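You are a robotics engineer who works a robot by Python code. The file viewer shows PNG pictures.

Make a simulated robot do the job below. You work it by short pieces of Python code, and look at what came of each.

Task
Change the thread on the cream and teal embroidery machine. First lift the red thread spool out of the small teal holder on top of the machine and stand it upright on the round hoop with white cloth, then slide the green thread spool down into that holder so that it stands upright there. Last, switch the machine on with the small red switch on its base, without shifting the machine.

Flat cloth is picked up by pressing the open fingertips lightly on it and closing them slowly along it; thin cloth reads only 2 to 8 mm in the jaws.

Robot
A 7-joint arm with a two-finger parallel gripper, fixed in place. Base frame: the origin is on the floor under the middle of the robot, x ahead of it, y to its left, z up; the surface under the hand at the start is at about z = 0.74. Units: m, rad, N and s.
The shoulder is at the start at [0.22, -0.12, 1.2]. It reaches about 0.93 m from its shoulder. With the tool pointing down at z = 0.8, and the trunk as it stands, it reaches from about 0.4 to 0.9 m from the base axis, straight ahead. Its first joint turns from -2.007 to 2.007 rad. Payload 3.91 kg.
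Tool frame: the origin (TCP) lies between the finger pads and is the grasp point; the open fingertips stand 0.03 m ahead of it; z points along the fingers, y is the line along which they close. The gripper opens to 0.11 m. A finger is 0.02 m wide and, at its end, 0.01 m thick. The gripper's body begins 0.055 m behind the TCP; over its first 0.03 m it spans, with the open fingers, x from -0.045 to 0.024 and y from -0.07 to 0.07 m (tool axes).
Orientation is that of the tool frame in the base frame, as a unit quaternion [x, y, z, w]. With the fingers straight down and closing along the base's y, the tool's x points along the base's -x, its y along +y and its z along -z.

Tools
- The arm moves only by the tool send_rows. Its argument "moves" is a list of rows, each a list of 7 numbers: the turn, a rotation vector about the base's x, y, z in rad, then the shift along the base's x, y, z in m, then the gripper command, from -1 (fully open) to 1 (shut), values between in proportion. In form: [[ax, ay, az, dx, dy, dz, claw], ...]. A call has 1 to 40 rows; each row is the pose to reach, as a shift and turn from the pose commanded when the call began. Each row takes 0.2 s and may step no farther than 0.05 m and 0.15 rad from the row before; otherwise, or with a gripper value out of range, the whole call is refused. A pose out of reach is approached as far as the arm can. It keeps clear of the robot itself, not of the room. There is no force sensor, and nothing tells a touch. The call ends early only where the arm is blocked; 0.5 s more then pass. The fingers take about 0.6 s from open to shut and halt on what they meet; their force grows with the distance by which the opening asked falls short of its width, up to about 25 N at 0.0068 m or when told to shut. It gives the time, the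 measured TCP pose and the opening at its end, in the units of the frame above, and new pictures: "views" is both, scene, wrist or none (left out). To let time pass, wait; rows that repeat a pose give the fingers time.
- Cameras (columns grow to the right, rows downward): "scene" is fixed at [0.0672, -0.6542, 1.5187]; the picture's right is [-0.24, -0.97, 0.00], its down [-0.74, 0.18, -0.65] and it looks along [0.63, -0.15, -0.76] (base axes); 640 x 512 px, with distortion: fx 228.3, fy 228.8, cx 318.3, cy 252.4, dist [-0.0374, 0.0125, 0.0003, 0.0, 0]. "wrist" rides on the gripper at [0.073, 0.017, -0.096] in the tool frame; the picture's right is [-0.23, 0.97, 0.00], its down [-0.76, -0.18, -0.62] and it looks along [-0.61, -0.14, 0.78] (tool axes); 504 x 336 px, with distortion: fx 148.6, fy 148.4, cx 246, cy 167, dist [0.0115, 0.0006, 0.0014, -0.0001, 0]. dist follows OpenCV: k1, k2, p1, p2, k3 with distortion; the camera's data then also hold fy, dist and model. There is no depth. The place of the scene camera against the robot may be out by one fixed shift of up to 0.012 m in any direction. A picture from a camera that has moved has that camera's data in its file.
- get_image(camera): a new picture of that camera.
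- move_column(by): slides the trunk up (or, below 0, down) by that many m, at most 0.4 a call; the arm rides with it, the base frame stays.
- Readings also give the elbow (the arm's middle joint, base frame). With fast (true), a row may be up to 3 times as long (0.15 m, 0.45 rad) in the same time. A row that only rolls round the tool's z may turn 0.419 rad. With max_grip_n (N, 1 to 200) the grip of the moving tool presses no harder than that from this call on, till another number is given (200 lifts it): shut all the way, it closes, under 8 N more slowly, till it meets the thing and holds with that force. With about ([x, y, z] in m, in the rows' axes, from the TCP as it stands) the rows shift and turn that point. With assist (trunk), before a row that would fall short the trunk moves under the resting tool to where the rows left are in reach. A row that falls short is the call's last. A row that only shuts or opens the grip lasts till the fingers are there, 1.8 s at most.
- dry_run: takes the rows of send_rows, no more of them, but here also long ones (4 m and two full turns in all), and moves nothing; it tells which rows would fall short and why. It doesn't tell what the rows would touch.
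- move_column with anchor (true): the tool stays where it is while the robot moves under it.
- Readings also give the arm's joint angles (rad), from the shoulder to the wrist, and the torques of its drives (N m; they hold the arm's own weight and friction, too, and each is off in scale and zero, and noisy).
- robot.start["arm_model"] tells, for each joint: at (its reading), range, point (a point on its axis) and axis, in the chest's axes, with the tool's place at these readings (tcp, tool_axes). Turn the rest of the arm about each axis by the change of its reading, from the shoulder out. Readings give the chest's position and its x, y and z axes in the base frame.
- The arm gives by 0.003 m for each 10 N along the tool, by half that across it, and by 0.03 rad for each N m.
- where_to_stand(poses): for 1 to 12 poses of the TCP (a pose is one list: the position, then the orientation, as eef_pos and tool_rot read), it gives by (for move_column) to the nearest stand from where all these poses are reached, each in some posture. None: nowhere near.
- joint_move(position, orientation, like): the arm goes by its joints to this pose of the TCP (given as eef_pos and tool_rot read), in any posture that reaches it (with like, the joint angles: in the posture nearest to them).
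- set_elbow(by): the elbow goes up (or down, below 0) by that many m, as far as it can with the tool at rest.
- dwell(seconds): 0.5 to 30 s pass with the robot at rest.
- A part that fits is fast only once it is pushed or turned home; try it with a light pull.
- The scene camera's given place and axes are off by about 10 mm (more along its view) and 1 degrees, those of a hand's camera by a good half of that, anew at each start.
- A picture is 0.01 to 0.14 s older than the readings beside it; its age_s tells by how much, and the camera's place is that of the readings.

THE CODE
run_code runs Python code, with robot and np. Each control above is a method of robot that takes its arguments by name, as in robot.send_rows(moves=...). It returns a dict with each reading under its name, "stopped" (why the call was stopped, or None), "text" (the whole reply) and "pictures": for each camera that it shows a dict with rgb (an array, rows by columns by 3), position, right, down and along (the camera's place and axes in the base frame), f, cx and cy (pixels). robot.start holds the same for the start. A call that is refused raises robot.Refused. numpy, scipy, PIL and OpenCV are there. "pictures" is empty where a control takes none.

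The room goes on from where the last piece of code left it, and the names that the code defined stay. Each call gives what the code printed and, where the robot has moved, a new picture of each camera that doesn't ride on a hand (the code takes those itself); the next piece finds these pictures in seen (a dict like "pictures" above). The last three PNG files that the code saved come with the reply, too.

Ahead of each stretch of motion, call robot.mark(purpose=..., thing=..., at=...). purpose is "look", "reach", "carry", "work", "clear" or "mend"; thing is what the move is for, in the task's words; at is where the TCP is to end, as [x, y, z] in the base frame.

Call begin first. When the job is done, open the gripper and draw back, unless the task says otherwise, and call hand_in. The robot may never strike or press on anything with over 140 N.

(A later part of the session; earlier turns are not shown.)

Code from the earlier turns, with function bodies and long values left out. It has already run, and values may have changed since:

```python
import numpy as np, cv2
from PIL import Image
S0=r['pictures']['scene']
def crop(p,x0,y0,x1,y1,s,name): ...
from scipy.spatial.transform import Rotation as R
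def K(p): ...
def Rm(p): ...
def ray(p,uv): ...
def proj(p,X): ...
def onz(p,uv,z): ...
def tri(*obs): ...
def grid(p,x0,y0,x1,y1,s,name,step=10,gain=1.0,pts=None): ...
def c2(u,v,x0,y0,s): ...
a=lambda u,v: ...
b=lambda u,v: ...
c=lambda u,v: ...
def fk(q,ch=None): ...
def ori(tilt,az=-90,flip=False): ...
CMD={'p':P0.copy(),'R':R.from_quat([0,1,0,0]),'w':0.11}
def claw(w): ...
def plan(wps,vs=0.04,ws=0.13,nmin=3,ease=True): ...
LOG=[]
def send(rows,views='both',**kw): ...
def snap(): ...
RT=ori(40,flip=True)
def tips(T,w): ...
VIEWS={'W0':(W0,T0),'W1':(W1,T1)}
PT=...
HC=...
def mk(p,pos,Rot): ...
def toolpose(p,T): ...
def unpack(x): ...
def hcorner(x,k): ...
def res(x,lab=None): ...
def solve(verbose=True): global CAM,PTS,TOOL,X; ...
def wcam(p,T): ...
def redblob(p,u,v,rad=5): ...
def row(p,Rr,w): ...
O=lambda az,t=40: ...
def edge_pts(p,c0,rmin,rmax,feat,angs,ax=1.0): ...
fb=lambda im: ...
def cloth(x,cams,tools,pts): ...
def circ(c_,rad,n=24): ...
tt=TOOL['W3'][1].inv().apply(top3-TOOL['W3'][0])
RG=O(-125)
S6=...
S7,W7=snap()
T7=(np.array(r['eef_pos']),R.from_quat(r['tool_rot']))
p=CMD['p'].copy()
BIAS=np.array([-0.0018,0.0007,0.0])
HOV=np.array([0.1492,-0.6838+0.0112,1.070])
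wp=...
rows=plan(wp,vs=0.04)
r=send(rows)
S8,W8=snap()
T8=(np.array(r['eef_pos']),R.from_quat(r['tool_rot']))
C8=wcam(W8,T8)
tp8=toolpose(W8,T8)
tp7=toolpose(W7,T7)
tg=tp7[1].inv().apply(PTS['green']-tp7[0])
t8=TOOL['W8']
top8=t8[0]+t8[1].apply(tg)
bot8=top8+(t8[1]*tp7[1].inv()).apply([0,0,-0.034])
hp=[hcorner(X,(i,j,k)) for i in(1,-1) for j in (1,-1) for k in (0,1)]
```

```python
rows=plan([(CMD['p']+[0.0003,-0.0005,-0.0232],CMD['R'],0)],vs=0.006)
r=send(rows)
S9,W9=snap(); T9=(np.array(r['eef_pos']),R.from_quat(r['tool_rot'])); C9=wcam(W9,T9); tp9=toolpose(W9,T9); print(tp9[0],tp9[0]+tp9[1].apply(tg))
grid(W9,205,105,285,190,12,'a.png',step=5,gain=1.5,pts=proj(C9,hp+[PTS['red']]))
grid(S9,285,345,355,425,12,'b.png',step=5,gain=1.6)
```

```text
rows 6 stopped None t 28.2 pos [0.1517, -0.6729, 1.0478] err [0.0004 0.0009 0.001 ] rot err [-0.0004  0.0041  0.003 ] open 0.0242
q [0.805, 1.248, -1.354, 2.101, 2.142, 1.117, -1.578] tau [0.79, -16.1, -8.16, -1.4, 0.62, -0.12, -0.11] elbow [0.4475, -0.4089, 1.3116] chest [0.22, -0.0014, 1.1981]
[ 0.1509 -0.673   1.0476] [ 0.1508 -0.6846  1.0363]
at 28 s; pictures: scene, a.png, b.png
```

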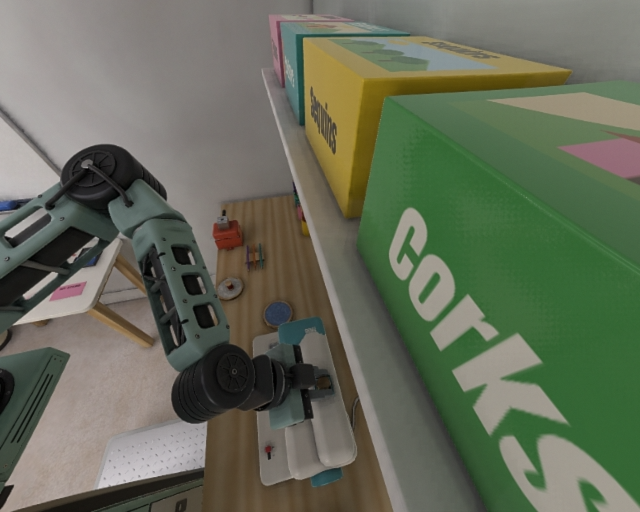

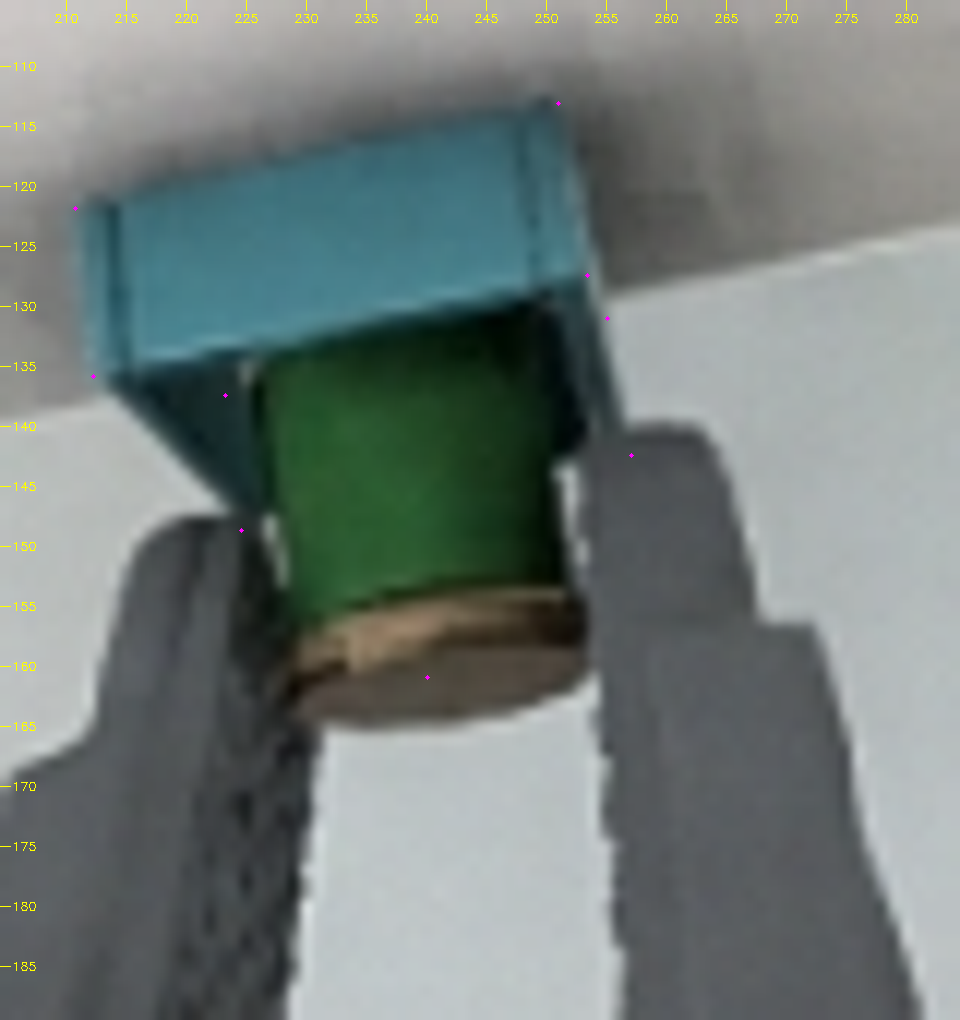

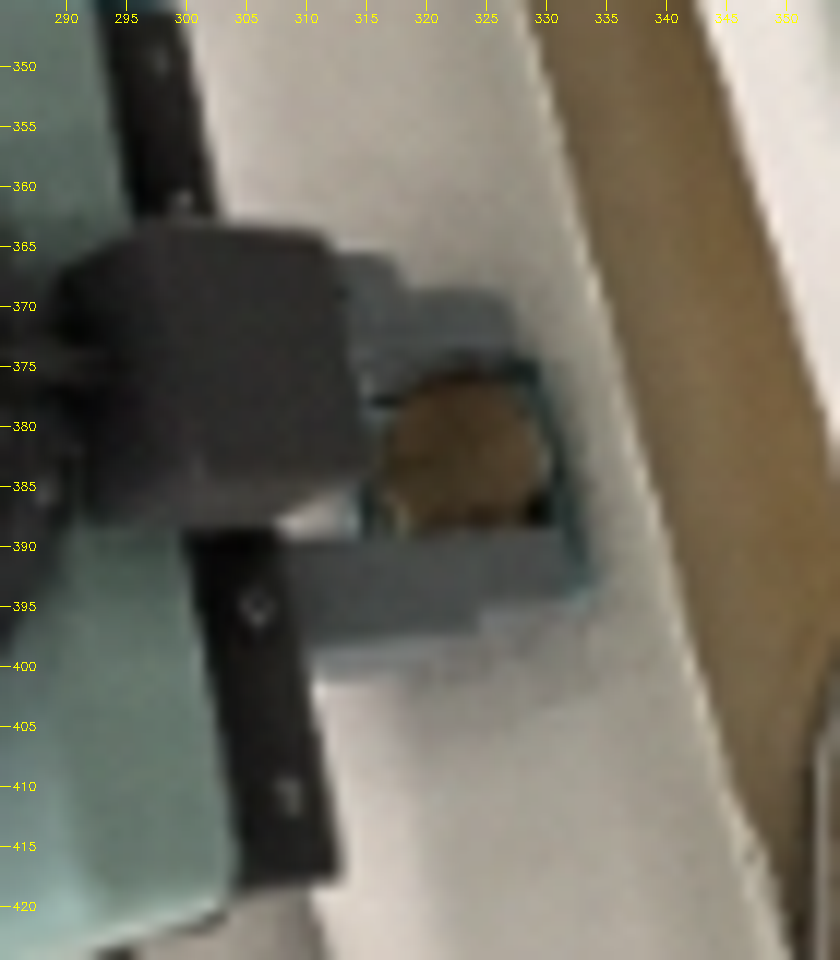

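```python
print('green button',tri((CAM['W4'],(150,208)),(CAM['W6'],(217.3,205.5))))
for uv in [(267.6,448.8),(269,458.9),(272.5,446.8),(273.2,454.8)]: print(uv,onz(CAM['S'],uv,0.781))
zt=CMD['R'].apply([0,0,1]); p=CMD['p'].copy()
RS=O(-90,20)
CMD_save=dict(CMD); CMD['w']=0.05
wp=[(p-0.045*zt,RT,0.05),((0.143,-0.56,1.062),O(-90,33),0.03),((0.128,-0.522,0.96),O(-90,24),0.0),((0.116,-0.520,0.845),RS,0.0)]
rows=plan(wp,vs=0.04); CMD.update(CMD_save)
print(len(rows)); print(np.c_[np.array(rows)[:,3:6]+p,np.array(rows)[:,6]])
print(robot.dry_run(moves=rows)['text'])
```

```text
green button (array([ 0.0644, -0.5953,  0.8398]), [0.0002, 0.0002])
(267.6, 448.8) [ 0.0846 -0.5316  0.781 ]
(269, 458.9) [ 0.0648 -0.533   0.781 ]
(272.5, 446.8) [ 0.0857 -0.5439  0.781 ]
(273.2, 454.8) [ 0.07   -0.5439  0.781 ]
13
[[ 0.1513 -0.6705  1.0534  0.0909]
 [ 0.1513 -0.6597  1.0715  0.0909]
 [ 0.1512 -0.6375  1.081   0.0976]
 [ 0.1483 -0.5988  1.0752  0.228 ]
 [ 0.1438 -0.5643  1.0644  0.421 ]
 [ 0.1394 -0.5456  1.0446  0.6178]
 [ 0.1342 -0.5309  1.0089  0.8477]
 [ 0.1292 -0.5227  0.9695  0.9918]
 [ 0.125  -0.5212  0.9346  1.    ]
 [ 0.1211 -0.5204  0.8993  1.    ]
 [ 0.1182 -0.5201  0.8693  1.    ]
 [ 0.1165 -0.52    0.8511  1.    ]
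 [ 0.116  -0.52    0.845   1.    ]]
every row is in reach
at 28 s; pictures: scene
```

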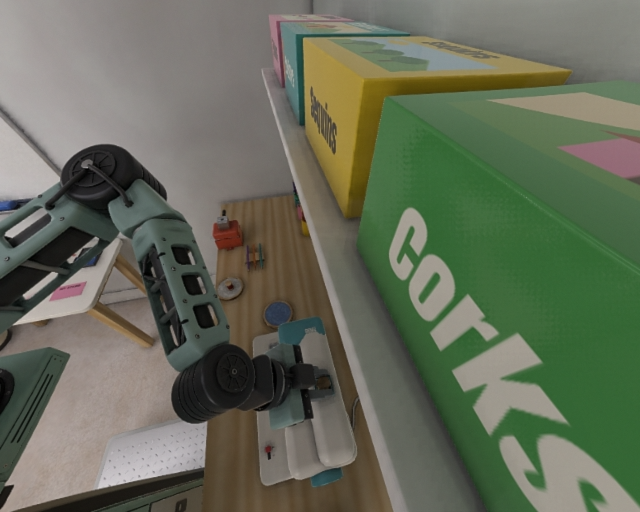

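```python
robot.mark(purpose='clear',thing='green thread spool',at=[0.151,-0.644,1.081])
r=send([[0,0,0,0,0,0,claw(0.05)]],views='none')
for i,c_ in enumerate([claw(0.05)]*4+[0.4,0.7]+[1.0]*7): rows[i][6]=c_
robot.mark(purpose='reach',thing='small red switch on the machine base',at=[0.108,-0.526,0.813])
r=send(rows)
S10,W10=snap(); T10=(np.array(r['eef_pos']),R.from_quat(r['tool_rot'])); C10=wcam(W10,T10); tp10=toolpose(W10,T10); print(tp10[0])
u,v=proj(C10,PTS['sw'])[0]; print(u,v)
crop(W10,0,0,504,336,2,'a.png')
grid(W10,int(u)-40,int(v)-35,int(u)+40,int(v)+35,13,'b.png',step=5,gain=1.6,pts=[(u,v)])
grid(S10,300,360,350,410,18,'c.png',step=5,gain=1.6)
```

```text
rows 1 stopped None t 29.0 pos [0.1505, -0.6726, 1.0461] err [-0.0008  0.0012 -0.0007] rot err [-0.0004  0.0041  0.003 ] open 0.0502
q [0.805, 1.25, -1.353, 2.103, 2.143, 1.117, -1.58] tau [-0.26, -16.76, -9.39, -2.05, 0.61, -0.06, -0.01] elbow [0.4479, -0.4092, 1.3119] chest [0.22, -0.0015, 1.198]
rows 13 stopped None t 32.2 pos [0.1161, -0.5178, 0.8433] err [ 0.0001  0.0022 -0.0017] rot err [-0.0005  0.0035  0.0037] open 0.0001
q [0.93, 1.55, -1.037, 2.257, 2.286, 1.216, -1.831] tau [0.12, -15.74, -7.87, 1.25, 0.32, 0.03, -0.03] elbow [0.4227, -0.4464, 1.187] chest [0.22, -0.0015, 1.198]
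[ 0.1162 -0.5185  0.8444]
213.65119615214428 143.12709721891036
at 32 s; pictures: scene, a.png, b.png, c.png
```

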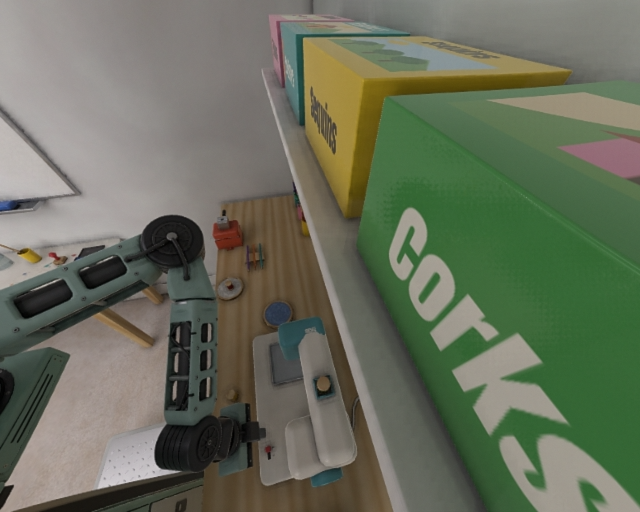

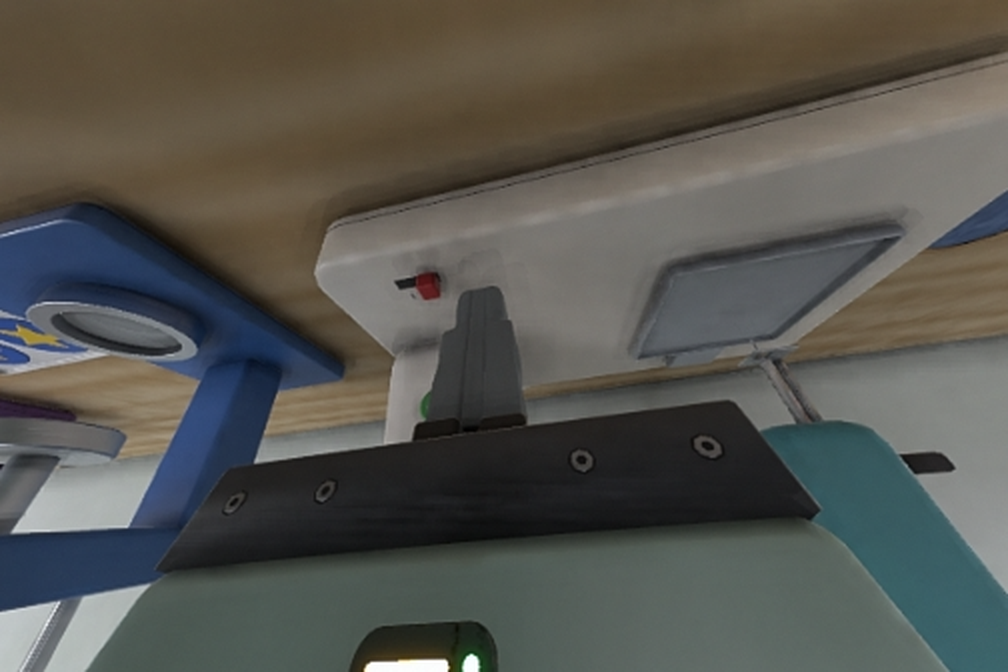

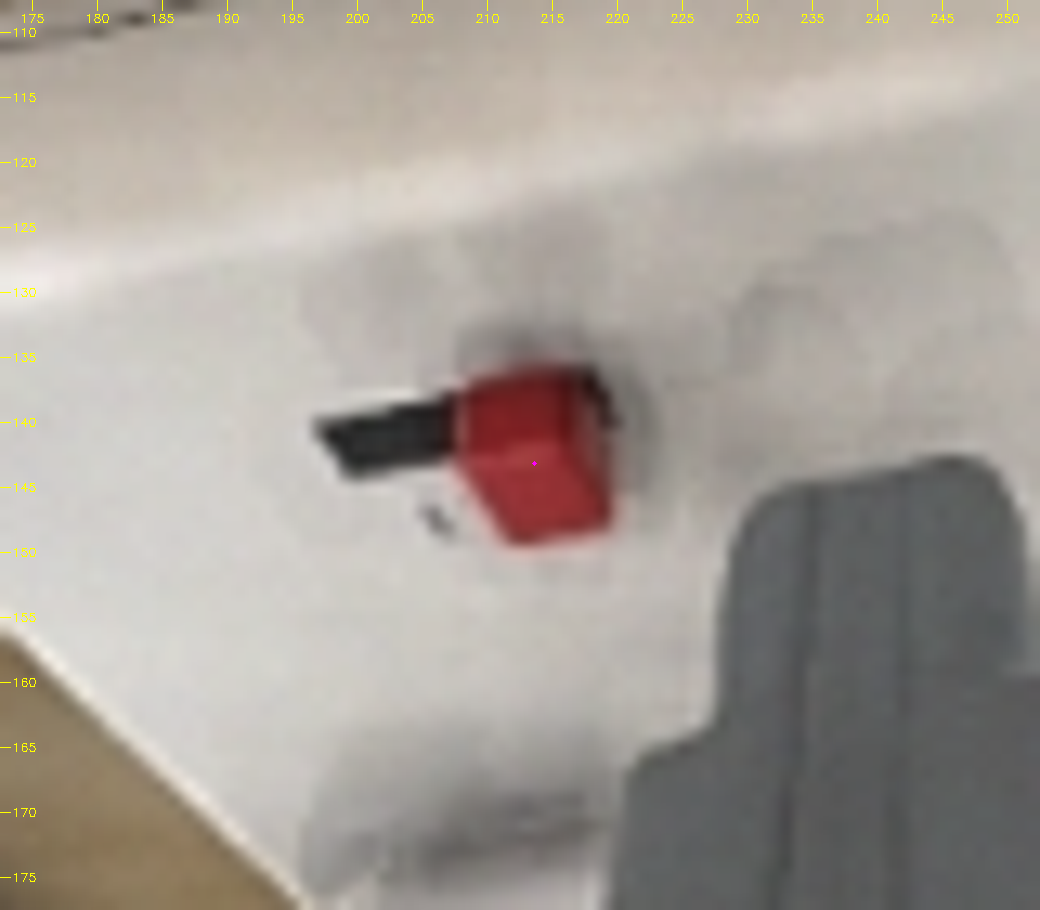

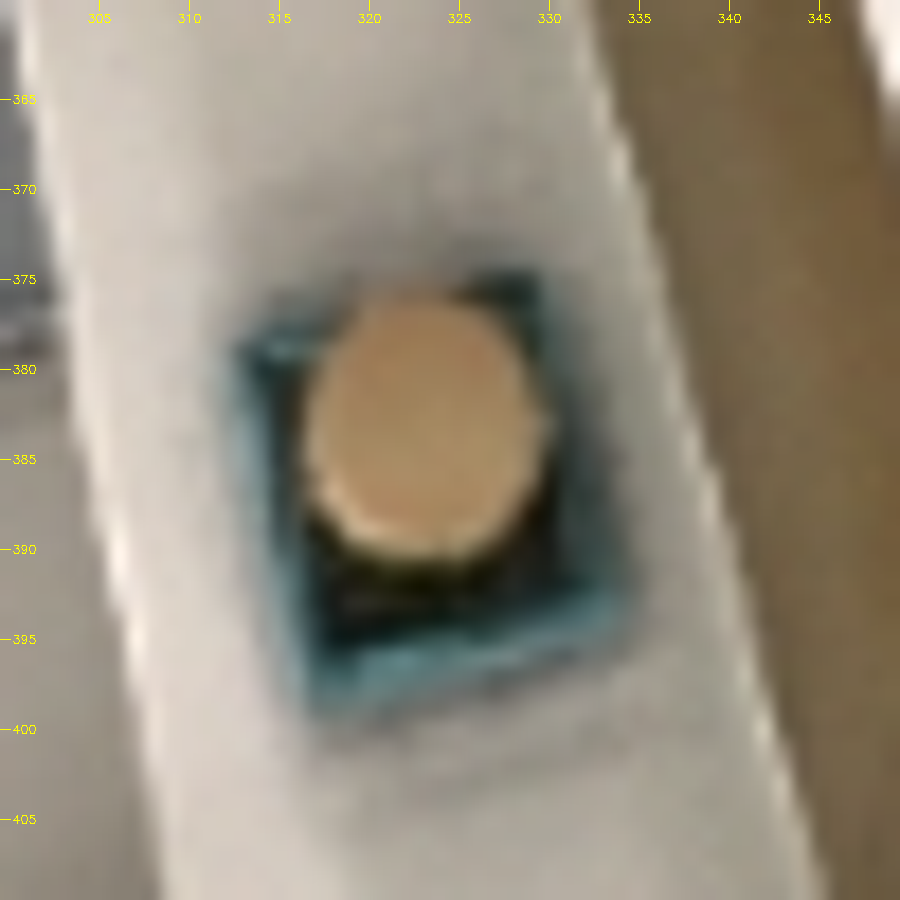

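```python
VIEWS['W10']=(W10,T10)
PT['slotA']={'S':(267.6,459.5),'W10':(196.3,139.8)}; PT['slotB']={'S':(270.6,458.4),'W10':(199.2,144.4)}
PT['markI']={'S':(273.2,454.8),'W10':(206.0,147.4)}
PT['sw']={'S':(267.4,448.8),'W4':(133.2,196.2),'W10':(213.8,145.7)}
solve(False)
C=CAM['W10']; zb=np.mean([PTS[k][2] for k in('slotA','slotB','markI')]); print('base z',zb,'tool',TOOL['W10'][0],TOOL['W10'][0]-CMD['p'])
for n,uv in [('slot-',(196.3,139.8)),('slot-',(199.2,144.4)),('slot+',(218.2,135.8)),('slot+',(220.5,140.3)),('kb',(207.8,137.2)),('kb',(215.4,135.3)),('I',(206,147.4))]: print(n,onz(C,uv,zb))
for uv in [(207.8,143),(215.6,141.6),(219.7,148.4),(211.8,149.6)]: print('kt',onz(C,uv,PTS['sw'][2]))
print('mark O',onz(CAM['S'],(272.5,446.8),zb))
print('lamp base',onz(C,(171,187),0.755),onz(C,(38,108),0.755))
print('lamp post top', tri((CAM['W1'],(75,88)),(CAM['W2'],(4,88))))
for z in (0.85,0.9,0.95,1.0): print(z,onz(CAM['W1'],(74,88),z),onz(CAM['W1'],(0,32),z),onz(CAM['S'],(240,511),z))
print('post foot',onz(C,(141,186),0.755),onz(C,(122,183),0.755))
tp=TOOL['W10']; print(proj(C,[tp[0]+tp[1].apply([0.0096,s*0.01,0.027]) for s in (-1,0,1)]))
```

```text
cost 28.748249654071152 scene [-0.0016  0.0072  0.0054 -0.002   0.0088 -0.0107] wrist [ 0.0016  0.0036  0.0033  0.0011  0.008  -0.0041] 
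holder [ 0.1494 -0.6841  1.0152  1.0023  0.0174 -0.0054] sd [0.0004 0.0011 0.0012 0.0013 0.0001 0.0074] tip [0.0273 0.0096]
pinA [ 0.3879 -0.8992  1.1254]
pinB [ 0.5296 -0.8963  1.1255]
pc1 [ 0.3798 -0.9021  1.0262]
pc2 [ 0.5424 -0.9045  1.0253]
zf1 [ 0.2777 -0.6734  1.0006]
zf2 [ 0.2773 -0.6976  1.001 ]
white [ 0.6075 -0.4288  0.7507]
blue [ 0.4568 -0.601   0.7514]
green [ 0.3565 -0.4282  0.7765]
yel [ 0.2298 -0.4401  0.7762]
pl1 [ 0.3395 -0.5644  0.7858]
pl2 [ 0.2225 -0.5608  0.7911]
red [ 0.1495 -0.6839  1.0361]
sw [ 0.0844 -0.5348  0.7965]
slotA [ 0.0646 -0.5309  0.7863]
slotB [ 0.0647 -0.5381  0.7871]
markI [ 0.07   -0.5451  0.7874]
base z 0.7869266821244564 tool [ 0.1162 -0.5185  0.8444] [ 0.0002  0.0015 -0.0006]
slot- [ 0.0651 -0.5303  0.7869]
slot- [ 0.0646 -0.5383  0.7869]
slot+ [ 0.0907 -0.531   0.7869]
slot+ [ 0.0906 -0.5386  0.7869]
kb [ 0.079  -0.5299  0.7869]
kb [ 0.0881 -0.5294  0.7869]
I [ 0.0697 -0.5456  0.7869]
kt [ 0.08   -0.529   0.7965]
kt [ 0.0887 -0.5292  0.7965]
kt [ 0.0889 -0.5412  0.7965]
kt [ 0.0797 -0.5406  0.7965]
mark O [ 0.0856 -0.5451  0.7869]
lamp base [-0.0783 -0.6851  0.755 ] [-0.0825 -0.474   0.755 ]
lamp post top (array([-0.113 , -0.6474,  0.9204]), [0.0006, 0.0006])
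0.85 [-0.2056 -0.7015  0.85  ] [-0.1708 -0.5957  0.85  ] [ 0.0005 -0.48    0.85  ]
0.9 [-0.1402 -0.6622  0.9   ] [-0.1113 -0.5741  0.9   ] [ 0.0053 -0.4924  0.9   ]
0.95 [-0.0748 -0.6229  0.95  ] [-0.0517 -0.5526  0.95  ] [ 0.0101 -0.5048  0.95  ]
1.0 [-0.0094 -0.5836  1.    ] [ 0.0079 -0.5311  1.    ] [ 0.015  -0.5172  1.    ]
post foot [-0.1301 -0.6591  0.755 ] [-0.1515 -0.6353  0.755 ]
[[228.57   146.4633]
 [239.0438 144.3608]
 [249.7202 142.2169]]
at 32 s; pictures: none, as the robot has not moved
```

```python
B=np.array([0.0,0.0012,-0.0004])
robot.mark(purpose='work',thing='small red switch on the machine base',at=[0.085,-0.5275,0.8187])
rows=plan([(np.array([0.1065,-0.5275,0.8187])-B,RS,0)],vs=0.012)
last=np.array(rows[-1])
for dx in (0.003,0.007,0.011,0.015,0.018,0.020,0.021):
    q_=last.copy(); q_[3]-=dx; rows.append([float(v) for v in q_])
r=send(rows)
S11,W11=snap(); T11=(np.array(r['eef_pos']),R.from_quat(r['tool_rot'])); C11=wcam(W11,T11); tp11=toolpose(W11,T11); print(tp11[0])
kn=lambda xc:[[xc+sx*0.0045,-0.535+sy*0.006,z] for sx in(1,-1) for sy in (1,-1) for z in (0.7869,0.7965)]
crop(W11,0,0,504,336,2,'a.png')
grid(W11,200,120,270,185,15,'b.png',step=5,gain=1.6,pts=proj(C11,[PTS['slotA'],PTS['slotB'],PTS['markI']]+kn(0.0705)))
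grid(S11,245,425,295,475,18,'c.png',step=5,gain=1.6)
```

```text
rows 11 stopped None t 34.6 pos [0.0856, -0.526, 0.8185] err [ 0.0001  0.0027 -0.0006] rot err [-0.0005  0.0007  0.0042] open 0.0001
q [1.023, 1.614, -1.025, 2.164, 2.306, 1.225, -1.85] tau [0.58, -15.83, -8.56, 1.59, 0.5, -0.18, -0.08] elbow [0.3928, -0.4619, 1.1644] chest [0.2199, -0.0015, 1.198]
[ 0.0847 -0.5271  0.8199]
at 35 s; pictures: scene, a.png, b.png, c.png
```

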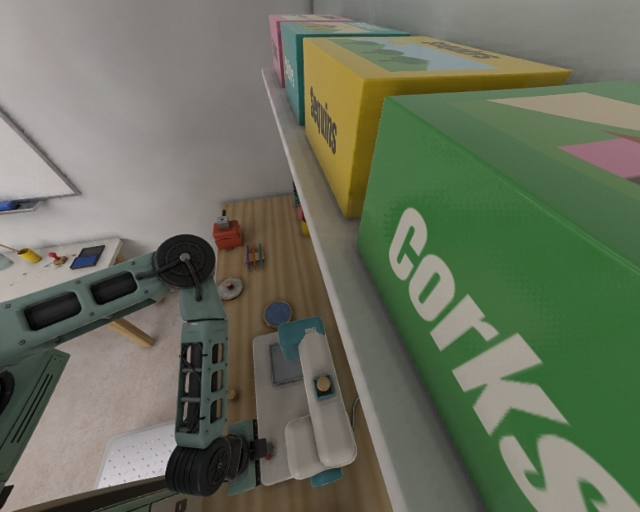

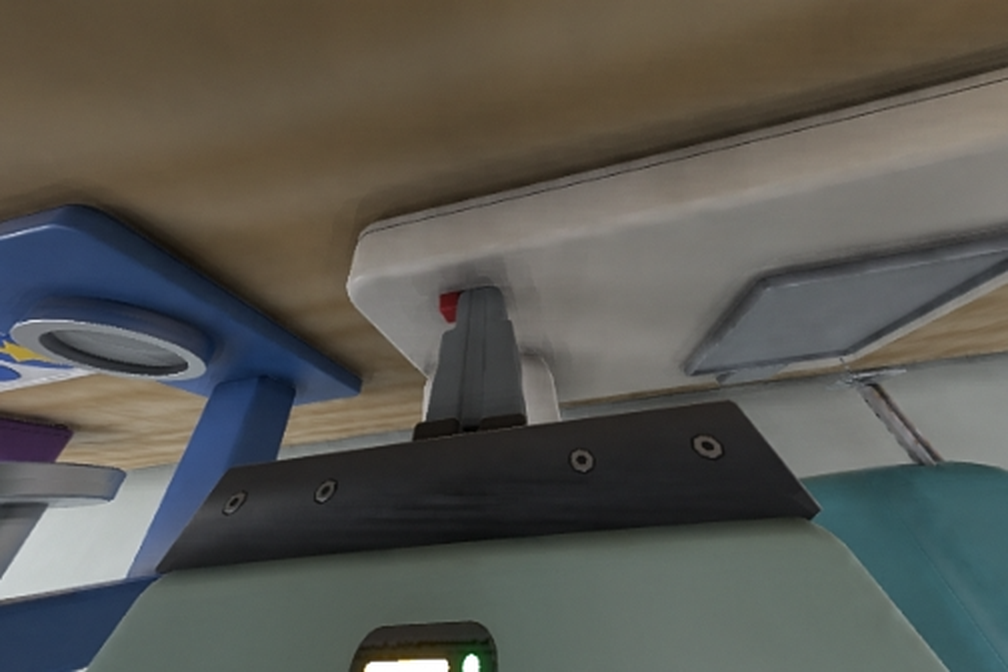

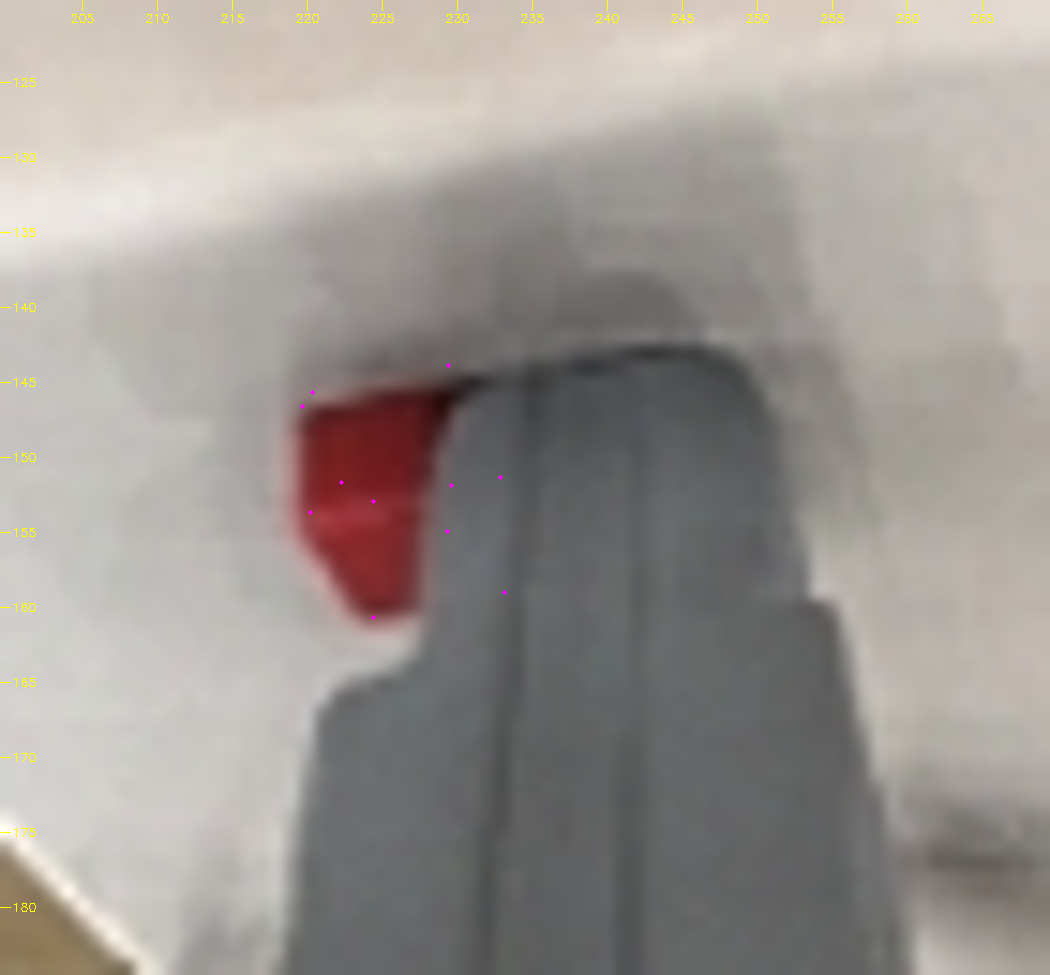

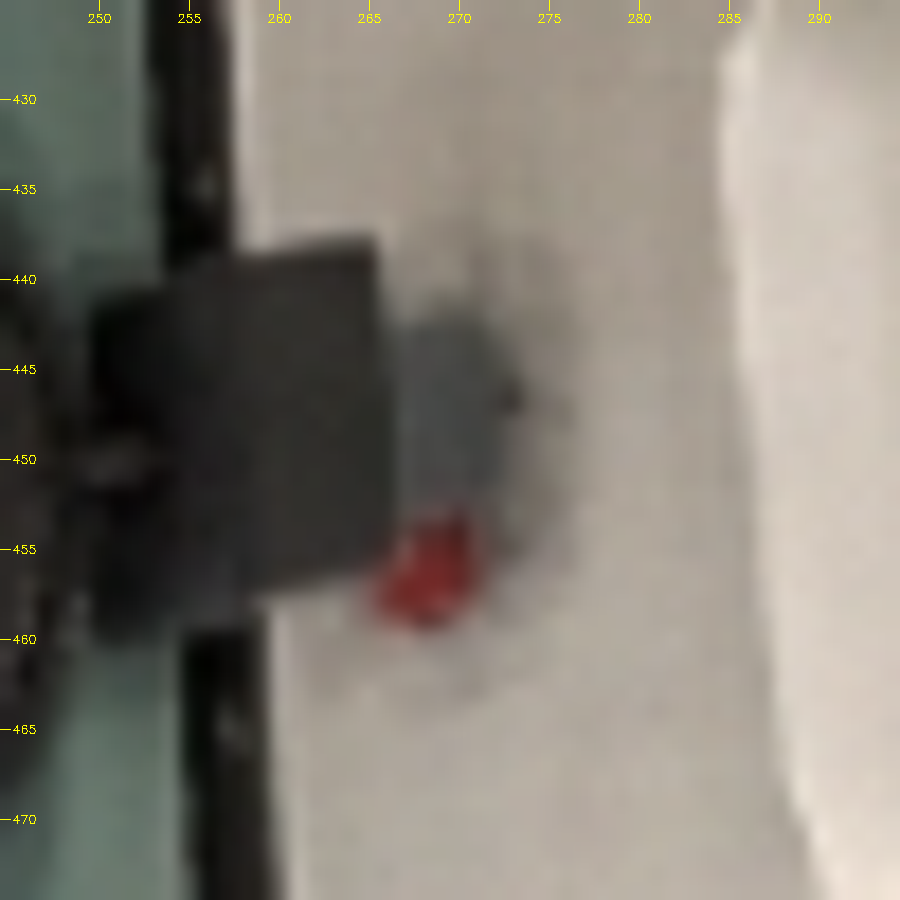

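```python
for uv,z in [((219.3,146.8),0.7869),((219.0,154.2),0.7965),((223.6,161.3),0.7965)]: print(onz(C11,uv,z))
# register the base top between W10 and W11 on the plane z=0.787
def ortho(cam,p,x0,x1,y0,y1,z,res=0.00025):
    xs=np.arange(x0,x1,res);ys=np.arange(y1,y0,-res);Xg,Yg=np.meshgrid(xs,ys);uv=proj(cam,np.c_[Xg.ravel(),Yg.ravel(),np.full(Xg.size,z)]).reshape(*Xg.shape,2).astype(np.float32)
    return cv2.remap(p['rgb'],uv[...,0],uv[...,1],cv2.INTER_CUBIC)
A_=ortho(CAM['W10'],W10,0.02,0.27,-0.6,-0.5,0.787);B_=ortho(C11,W11,0.02,0.27,-0.6,-0.5,0.787)
Image.fromarray(np.clip(np.vstack([A_,B_])*1.6,0,255).astype(np.uint8)).save('a.png')
def shift(a_,b_,box):
    x0,y0,x1,y1=box; f=lambda p:cv2.cvtColor(p['rgb'][y0:y1,x0:x1],cv2.COLOR_RGB2GRAY).astype(np.float32)
    w=np.eye(2,3,dtype=np.float32); cc,w=cv2.findTransformECC(f(a_),f(b_),w,cv2.MOTION_TRANSLATION); return round(cc,3),w[:,2]
print(shift(S0,S11,(255,310,335,372)),shift(S0,S11,(283,410,360,492)))
for k in LOG[-3:]: print(k['joint torques'])
d=np.abs(S11['rgb'].astype(int)-S0['rgb'].astype(int))[300:500,240:370]; Image.fromarray(np.clip(d*5,0,255).astype(np.uint8)).resize((520,800)).save('b.png')
```

```text
[ 0.0645 -0.5303  0.7869]
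[ 0.0647 -0.5295  0.7965]
[ 0.0649 -0.5418  0.7965]
(0.984, array([ 0.0302, -0.0463], dtype=float32)) (0.995, array([ 0.2048, -0.0062], dtype=float32))
[-0.26, -16.76, -9.39, -2.05, 0.61, -0.06, -0.01]
[0.12, -15.74, -7.87, 1.25, 0.32, 0.03, -0.03]
[0.58, -15.83, -8.56, 1.59, 0.5, -0.18, -0.08]
at 35 s; pictures: a.png, b.png
```

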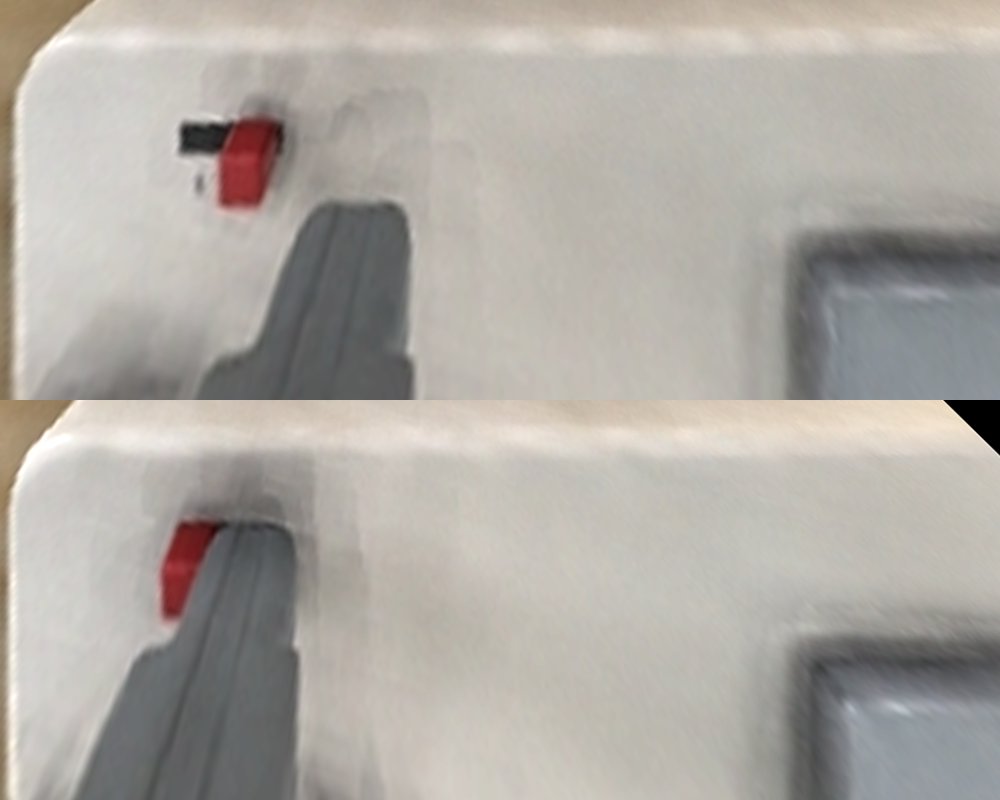

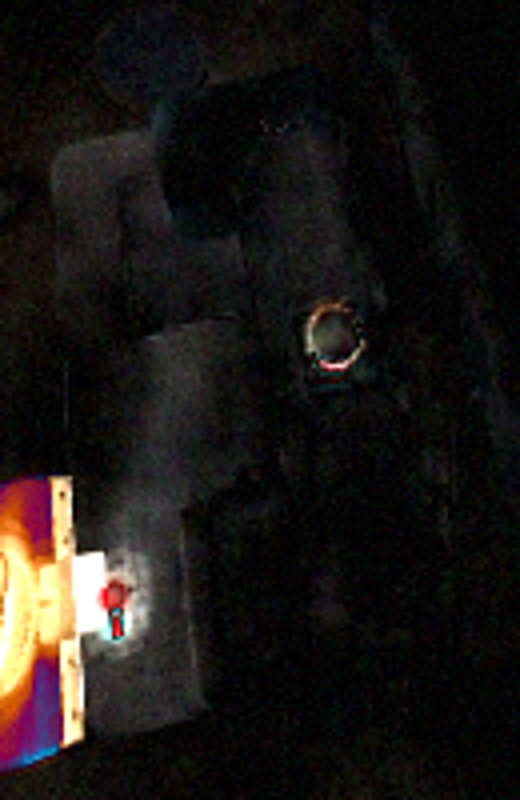

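```python
r=send([[0,0,0,-0.0013,0,0,1.0]])
S12,W12=snap(); T12=(np.array(r['eef_pos']),R.from_quat(r['tool_rot'])); C12=wcam(W12,T12); print(toolpose(W12,T12)[0])
print('base corner shift px',shift(W11,W12,(165,100,205,165)),'knob',shift(W11,W12,(214,141,226,163)),'plate',shift(W11,W12,(335,125,420,190)))
print('machine in scene',shift(S0,S12,(255,310,335,372)),shift(S0,S12,(283,410,360,492)))
grid(W12,200,120,270,185,15,'b.png',step=5,gain=1.6,pts=proj(C12,[PTS['slotA'],PTS['slotB'],PTS['markI']]))
```

```text
rows 1 stopped None t 34.9 pos [0.0855, -0.526, 0.8186] err [ 0.0013  0.0027 -0.0005] rot err [-0.0008  0.001   0.0056] open 0.0001
q [1.023, 1.614, -1.025, 2.162, 2.304, 1.227, -1.85] tau [1.57, -16.12, -9.72, 1.7, 0.76, -0.82, -0.13] elbow [0.3896, -0.4646, 1.1622] chest [0.22, -0.0014, 1.198]
[ 0.0845 -0.5271  0.82  ]
base corner shift px (0.982, array([ 0.2224, -0.1398], dtype=float32)) knob (0.976, array([ 0.522 , -0.0324], dtype=float32)) plate (0.991, array([ 0.1064, -0.1073], dtype=float32))
machine in scene (0.984, array([ 0.0351, -0.0232], dtype=float32)) (0.995, array([ 0.2087, -0.0024], dtype=float32))
at 35 s; pictures: scene, b.png
```

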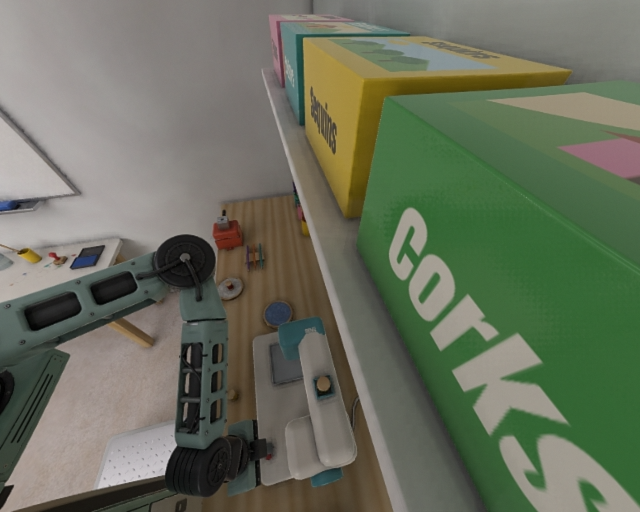

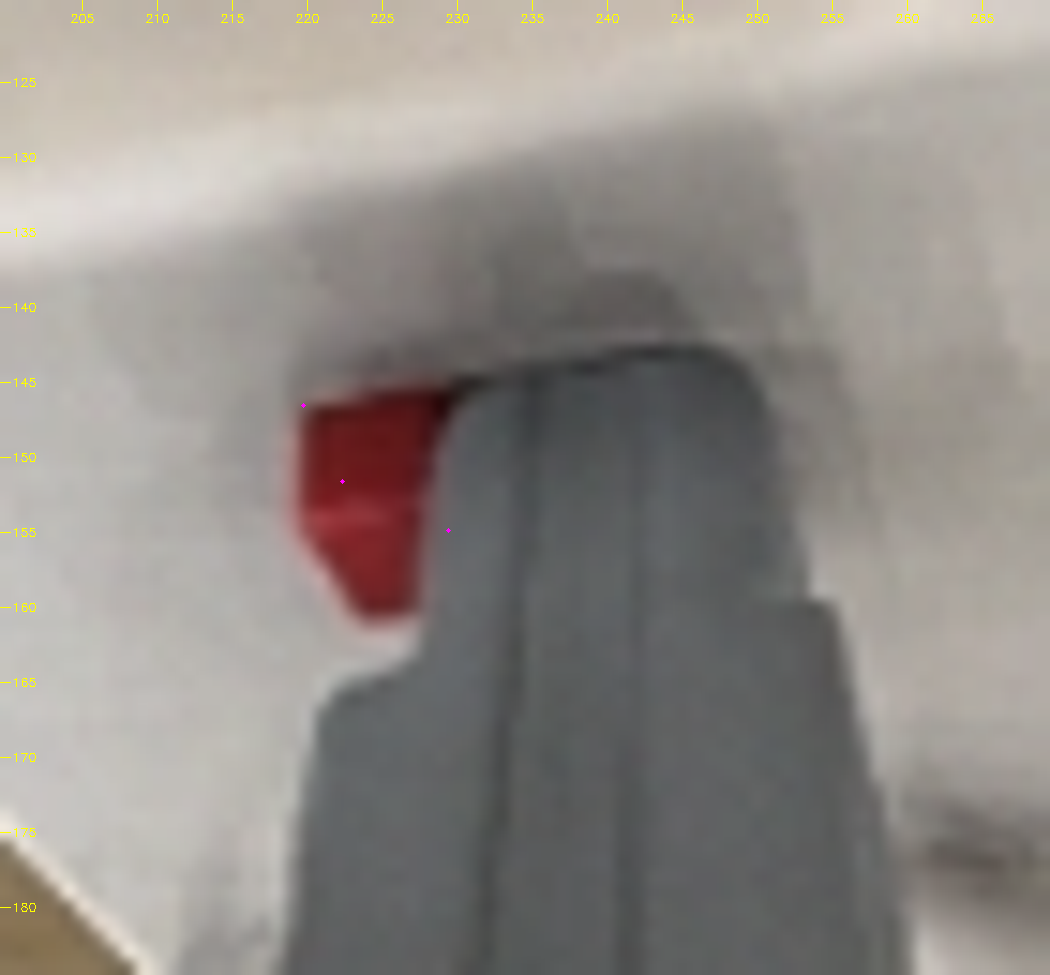

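```python
p=CMD['p'].copy()
end=np.array([0.14,-0.49,0.95])
rows=plan([(p+[0.012,0.003,0.02],RS,0),(end,RS,0)],vs=0.03)
for i in range(len(rows)): rows[i][6]=1.0 if rows[i][5]<0.04 else -1.0
d=robot.dry_run(moves=rows)['text']; print(d); print(np.array(rows)[:,3:])
if 'every row' in d:
    robot.mark(purpose='clear',thing='small red switch on the machine base',at=[float(v) for v in end])
    r=send(rows)
    S13,W13=snap()
    crop(W13,0,0,504,336,2,'a.png')
    grid(S13,210,265,365,495,4,'b.png',step=20,gain=1.5)
    grid(S13,250,430,290,470,18,'c.png',gain=1.6)
    print('machine in scene',shift(S0,S13,(255,310,335,372)),shift(S0,S13,(300,410,360,492)),'red spool',shift(S6,S13,(218,274,246,302)),'green',shift(S10,S13,(310,370,338,402)))
```

```text
every row is in reach
[[ 0.0027  0.0005  0.0042  1.    ]
 [ 0.0103  0.0024  0.0168  1.    ]
 [ 0.021   0.0068  0.0382  1.    ]
 [ 0.0329  0.0136  0.0642 -1.    ]
 [ 0.0435  0.0223  0.0905 -1.    ]
 [ 0.0509  0.0309  0.1128 -1.    ]
 [ 0.0547  0.0367  0.1264 -1.    ]
 [ 0.0558  0.0387  0.1309 -1.    ]]
rows 8 stopped None t 37.0 pos [0.1394, -0.4896, 0.9496] err [-0.0006  0.0004 -0.0004] rot err [0.0023 0.0007 0.0042] open 0.1095
q [0.813, 1.367, -1.218, 2.456, 2.08, 1.255, -1.819] tau [0.3, -14.58, -7.26, 0.17, 0.37, -0.01, 0.0] elbow [0.4506, -0.4167, 1.2759] chest [0.2198, -0.0013, 1.2102]
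machine in scene (0.995, array([0.0379, 0.0368], dtype=float32)) (0.996, array([0.1115, 0.0621], dtype=float32)) red spool (0.994, array([-0.0106, -0.0546], dtype=float32)) green (0.995, array([-0.0587, -0.0017], dtype=float32))
at 37 s; pictures: scene, a.png, b.png, c.png
```

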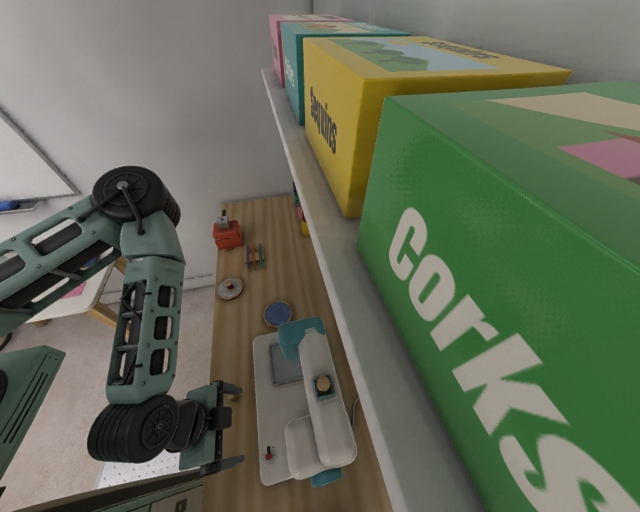

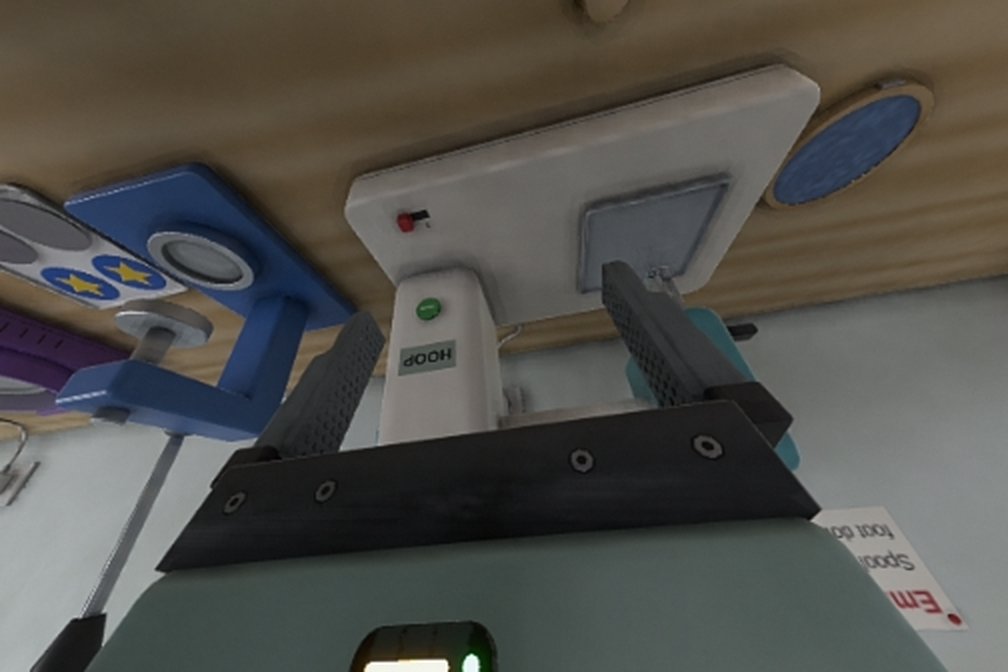

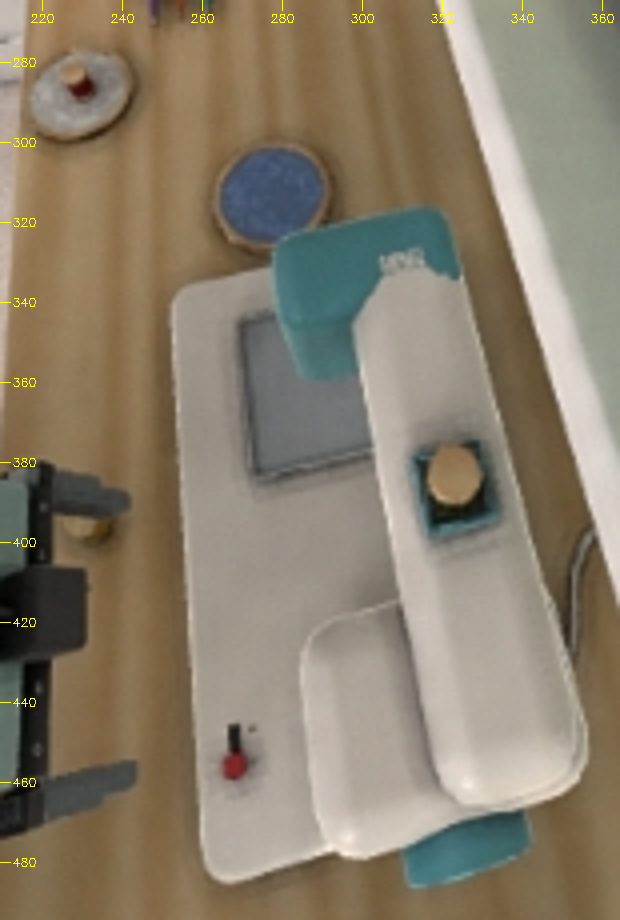

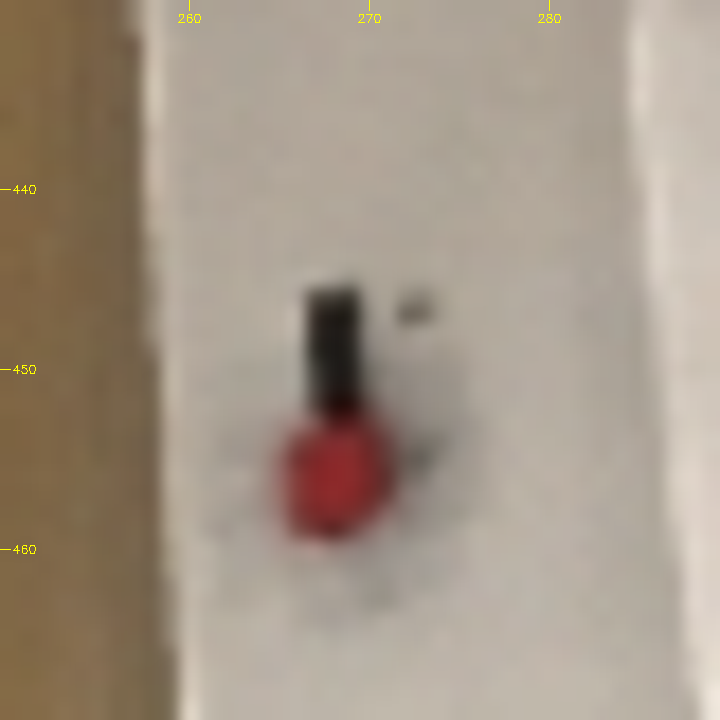

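Request:
hand_in()

```text
Handed in.
```

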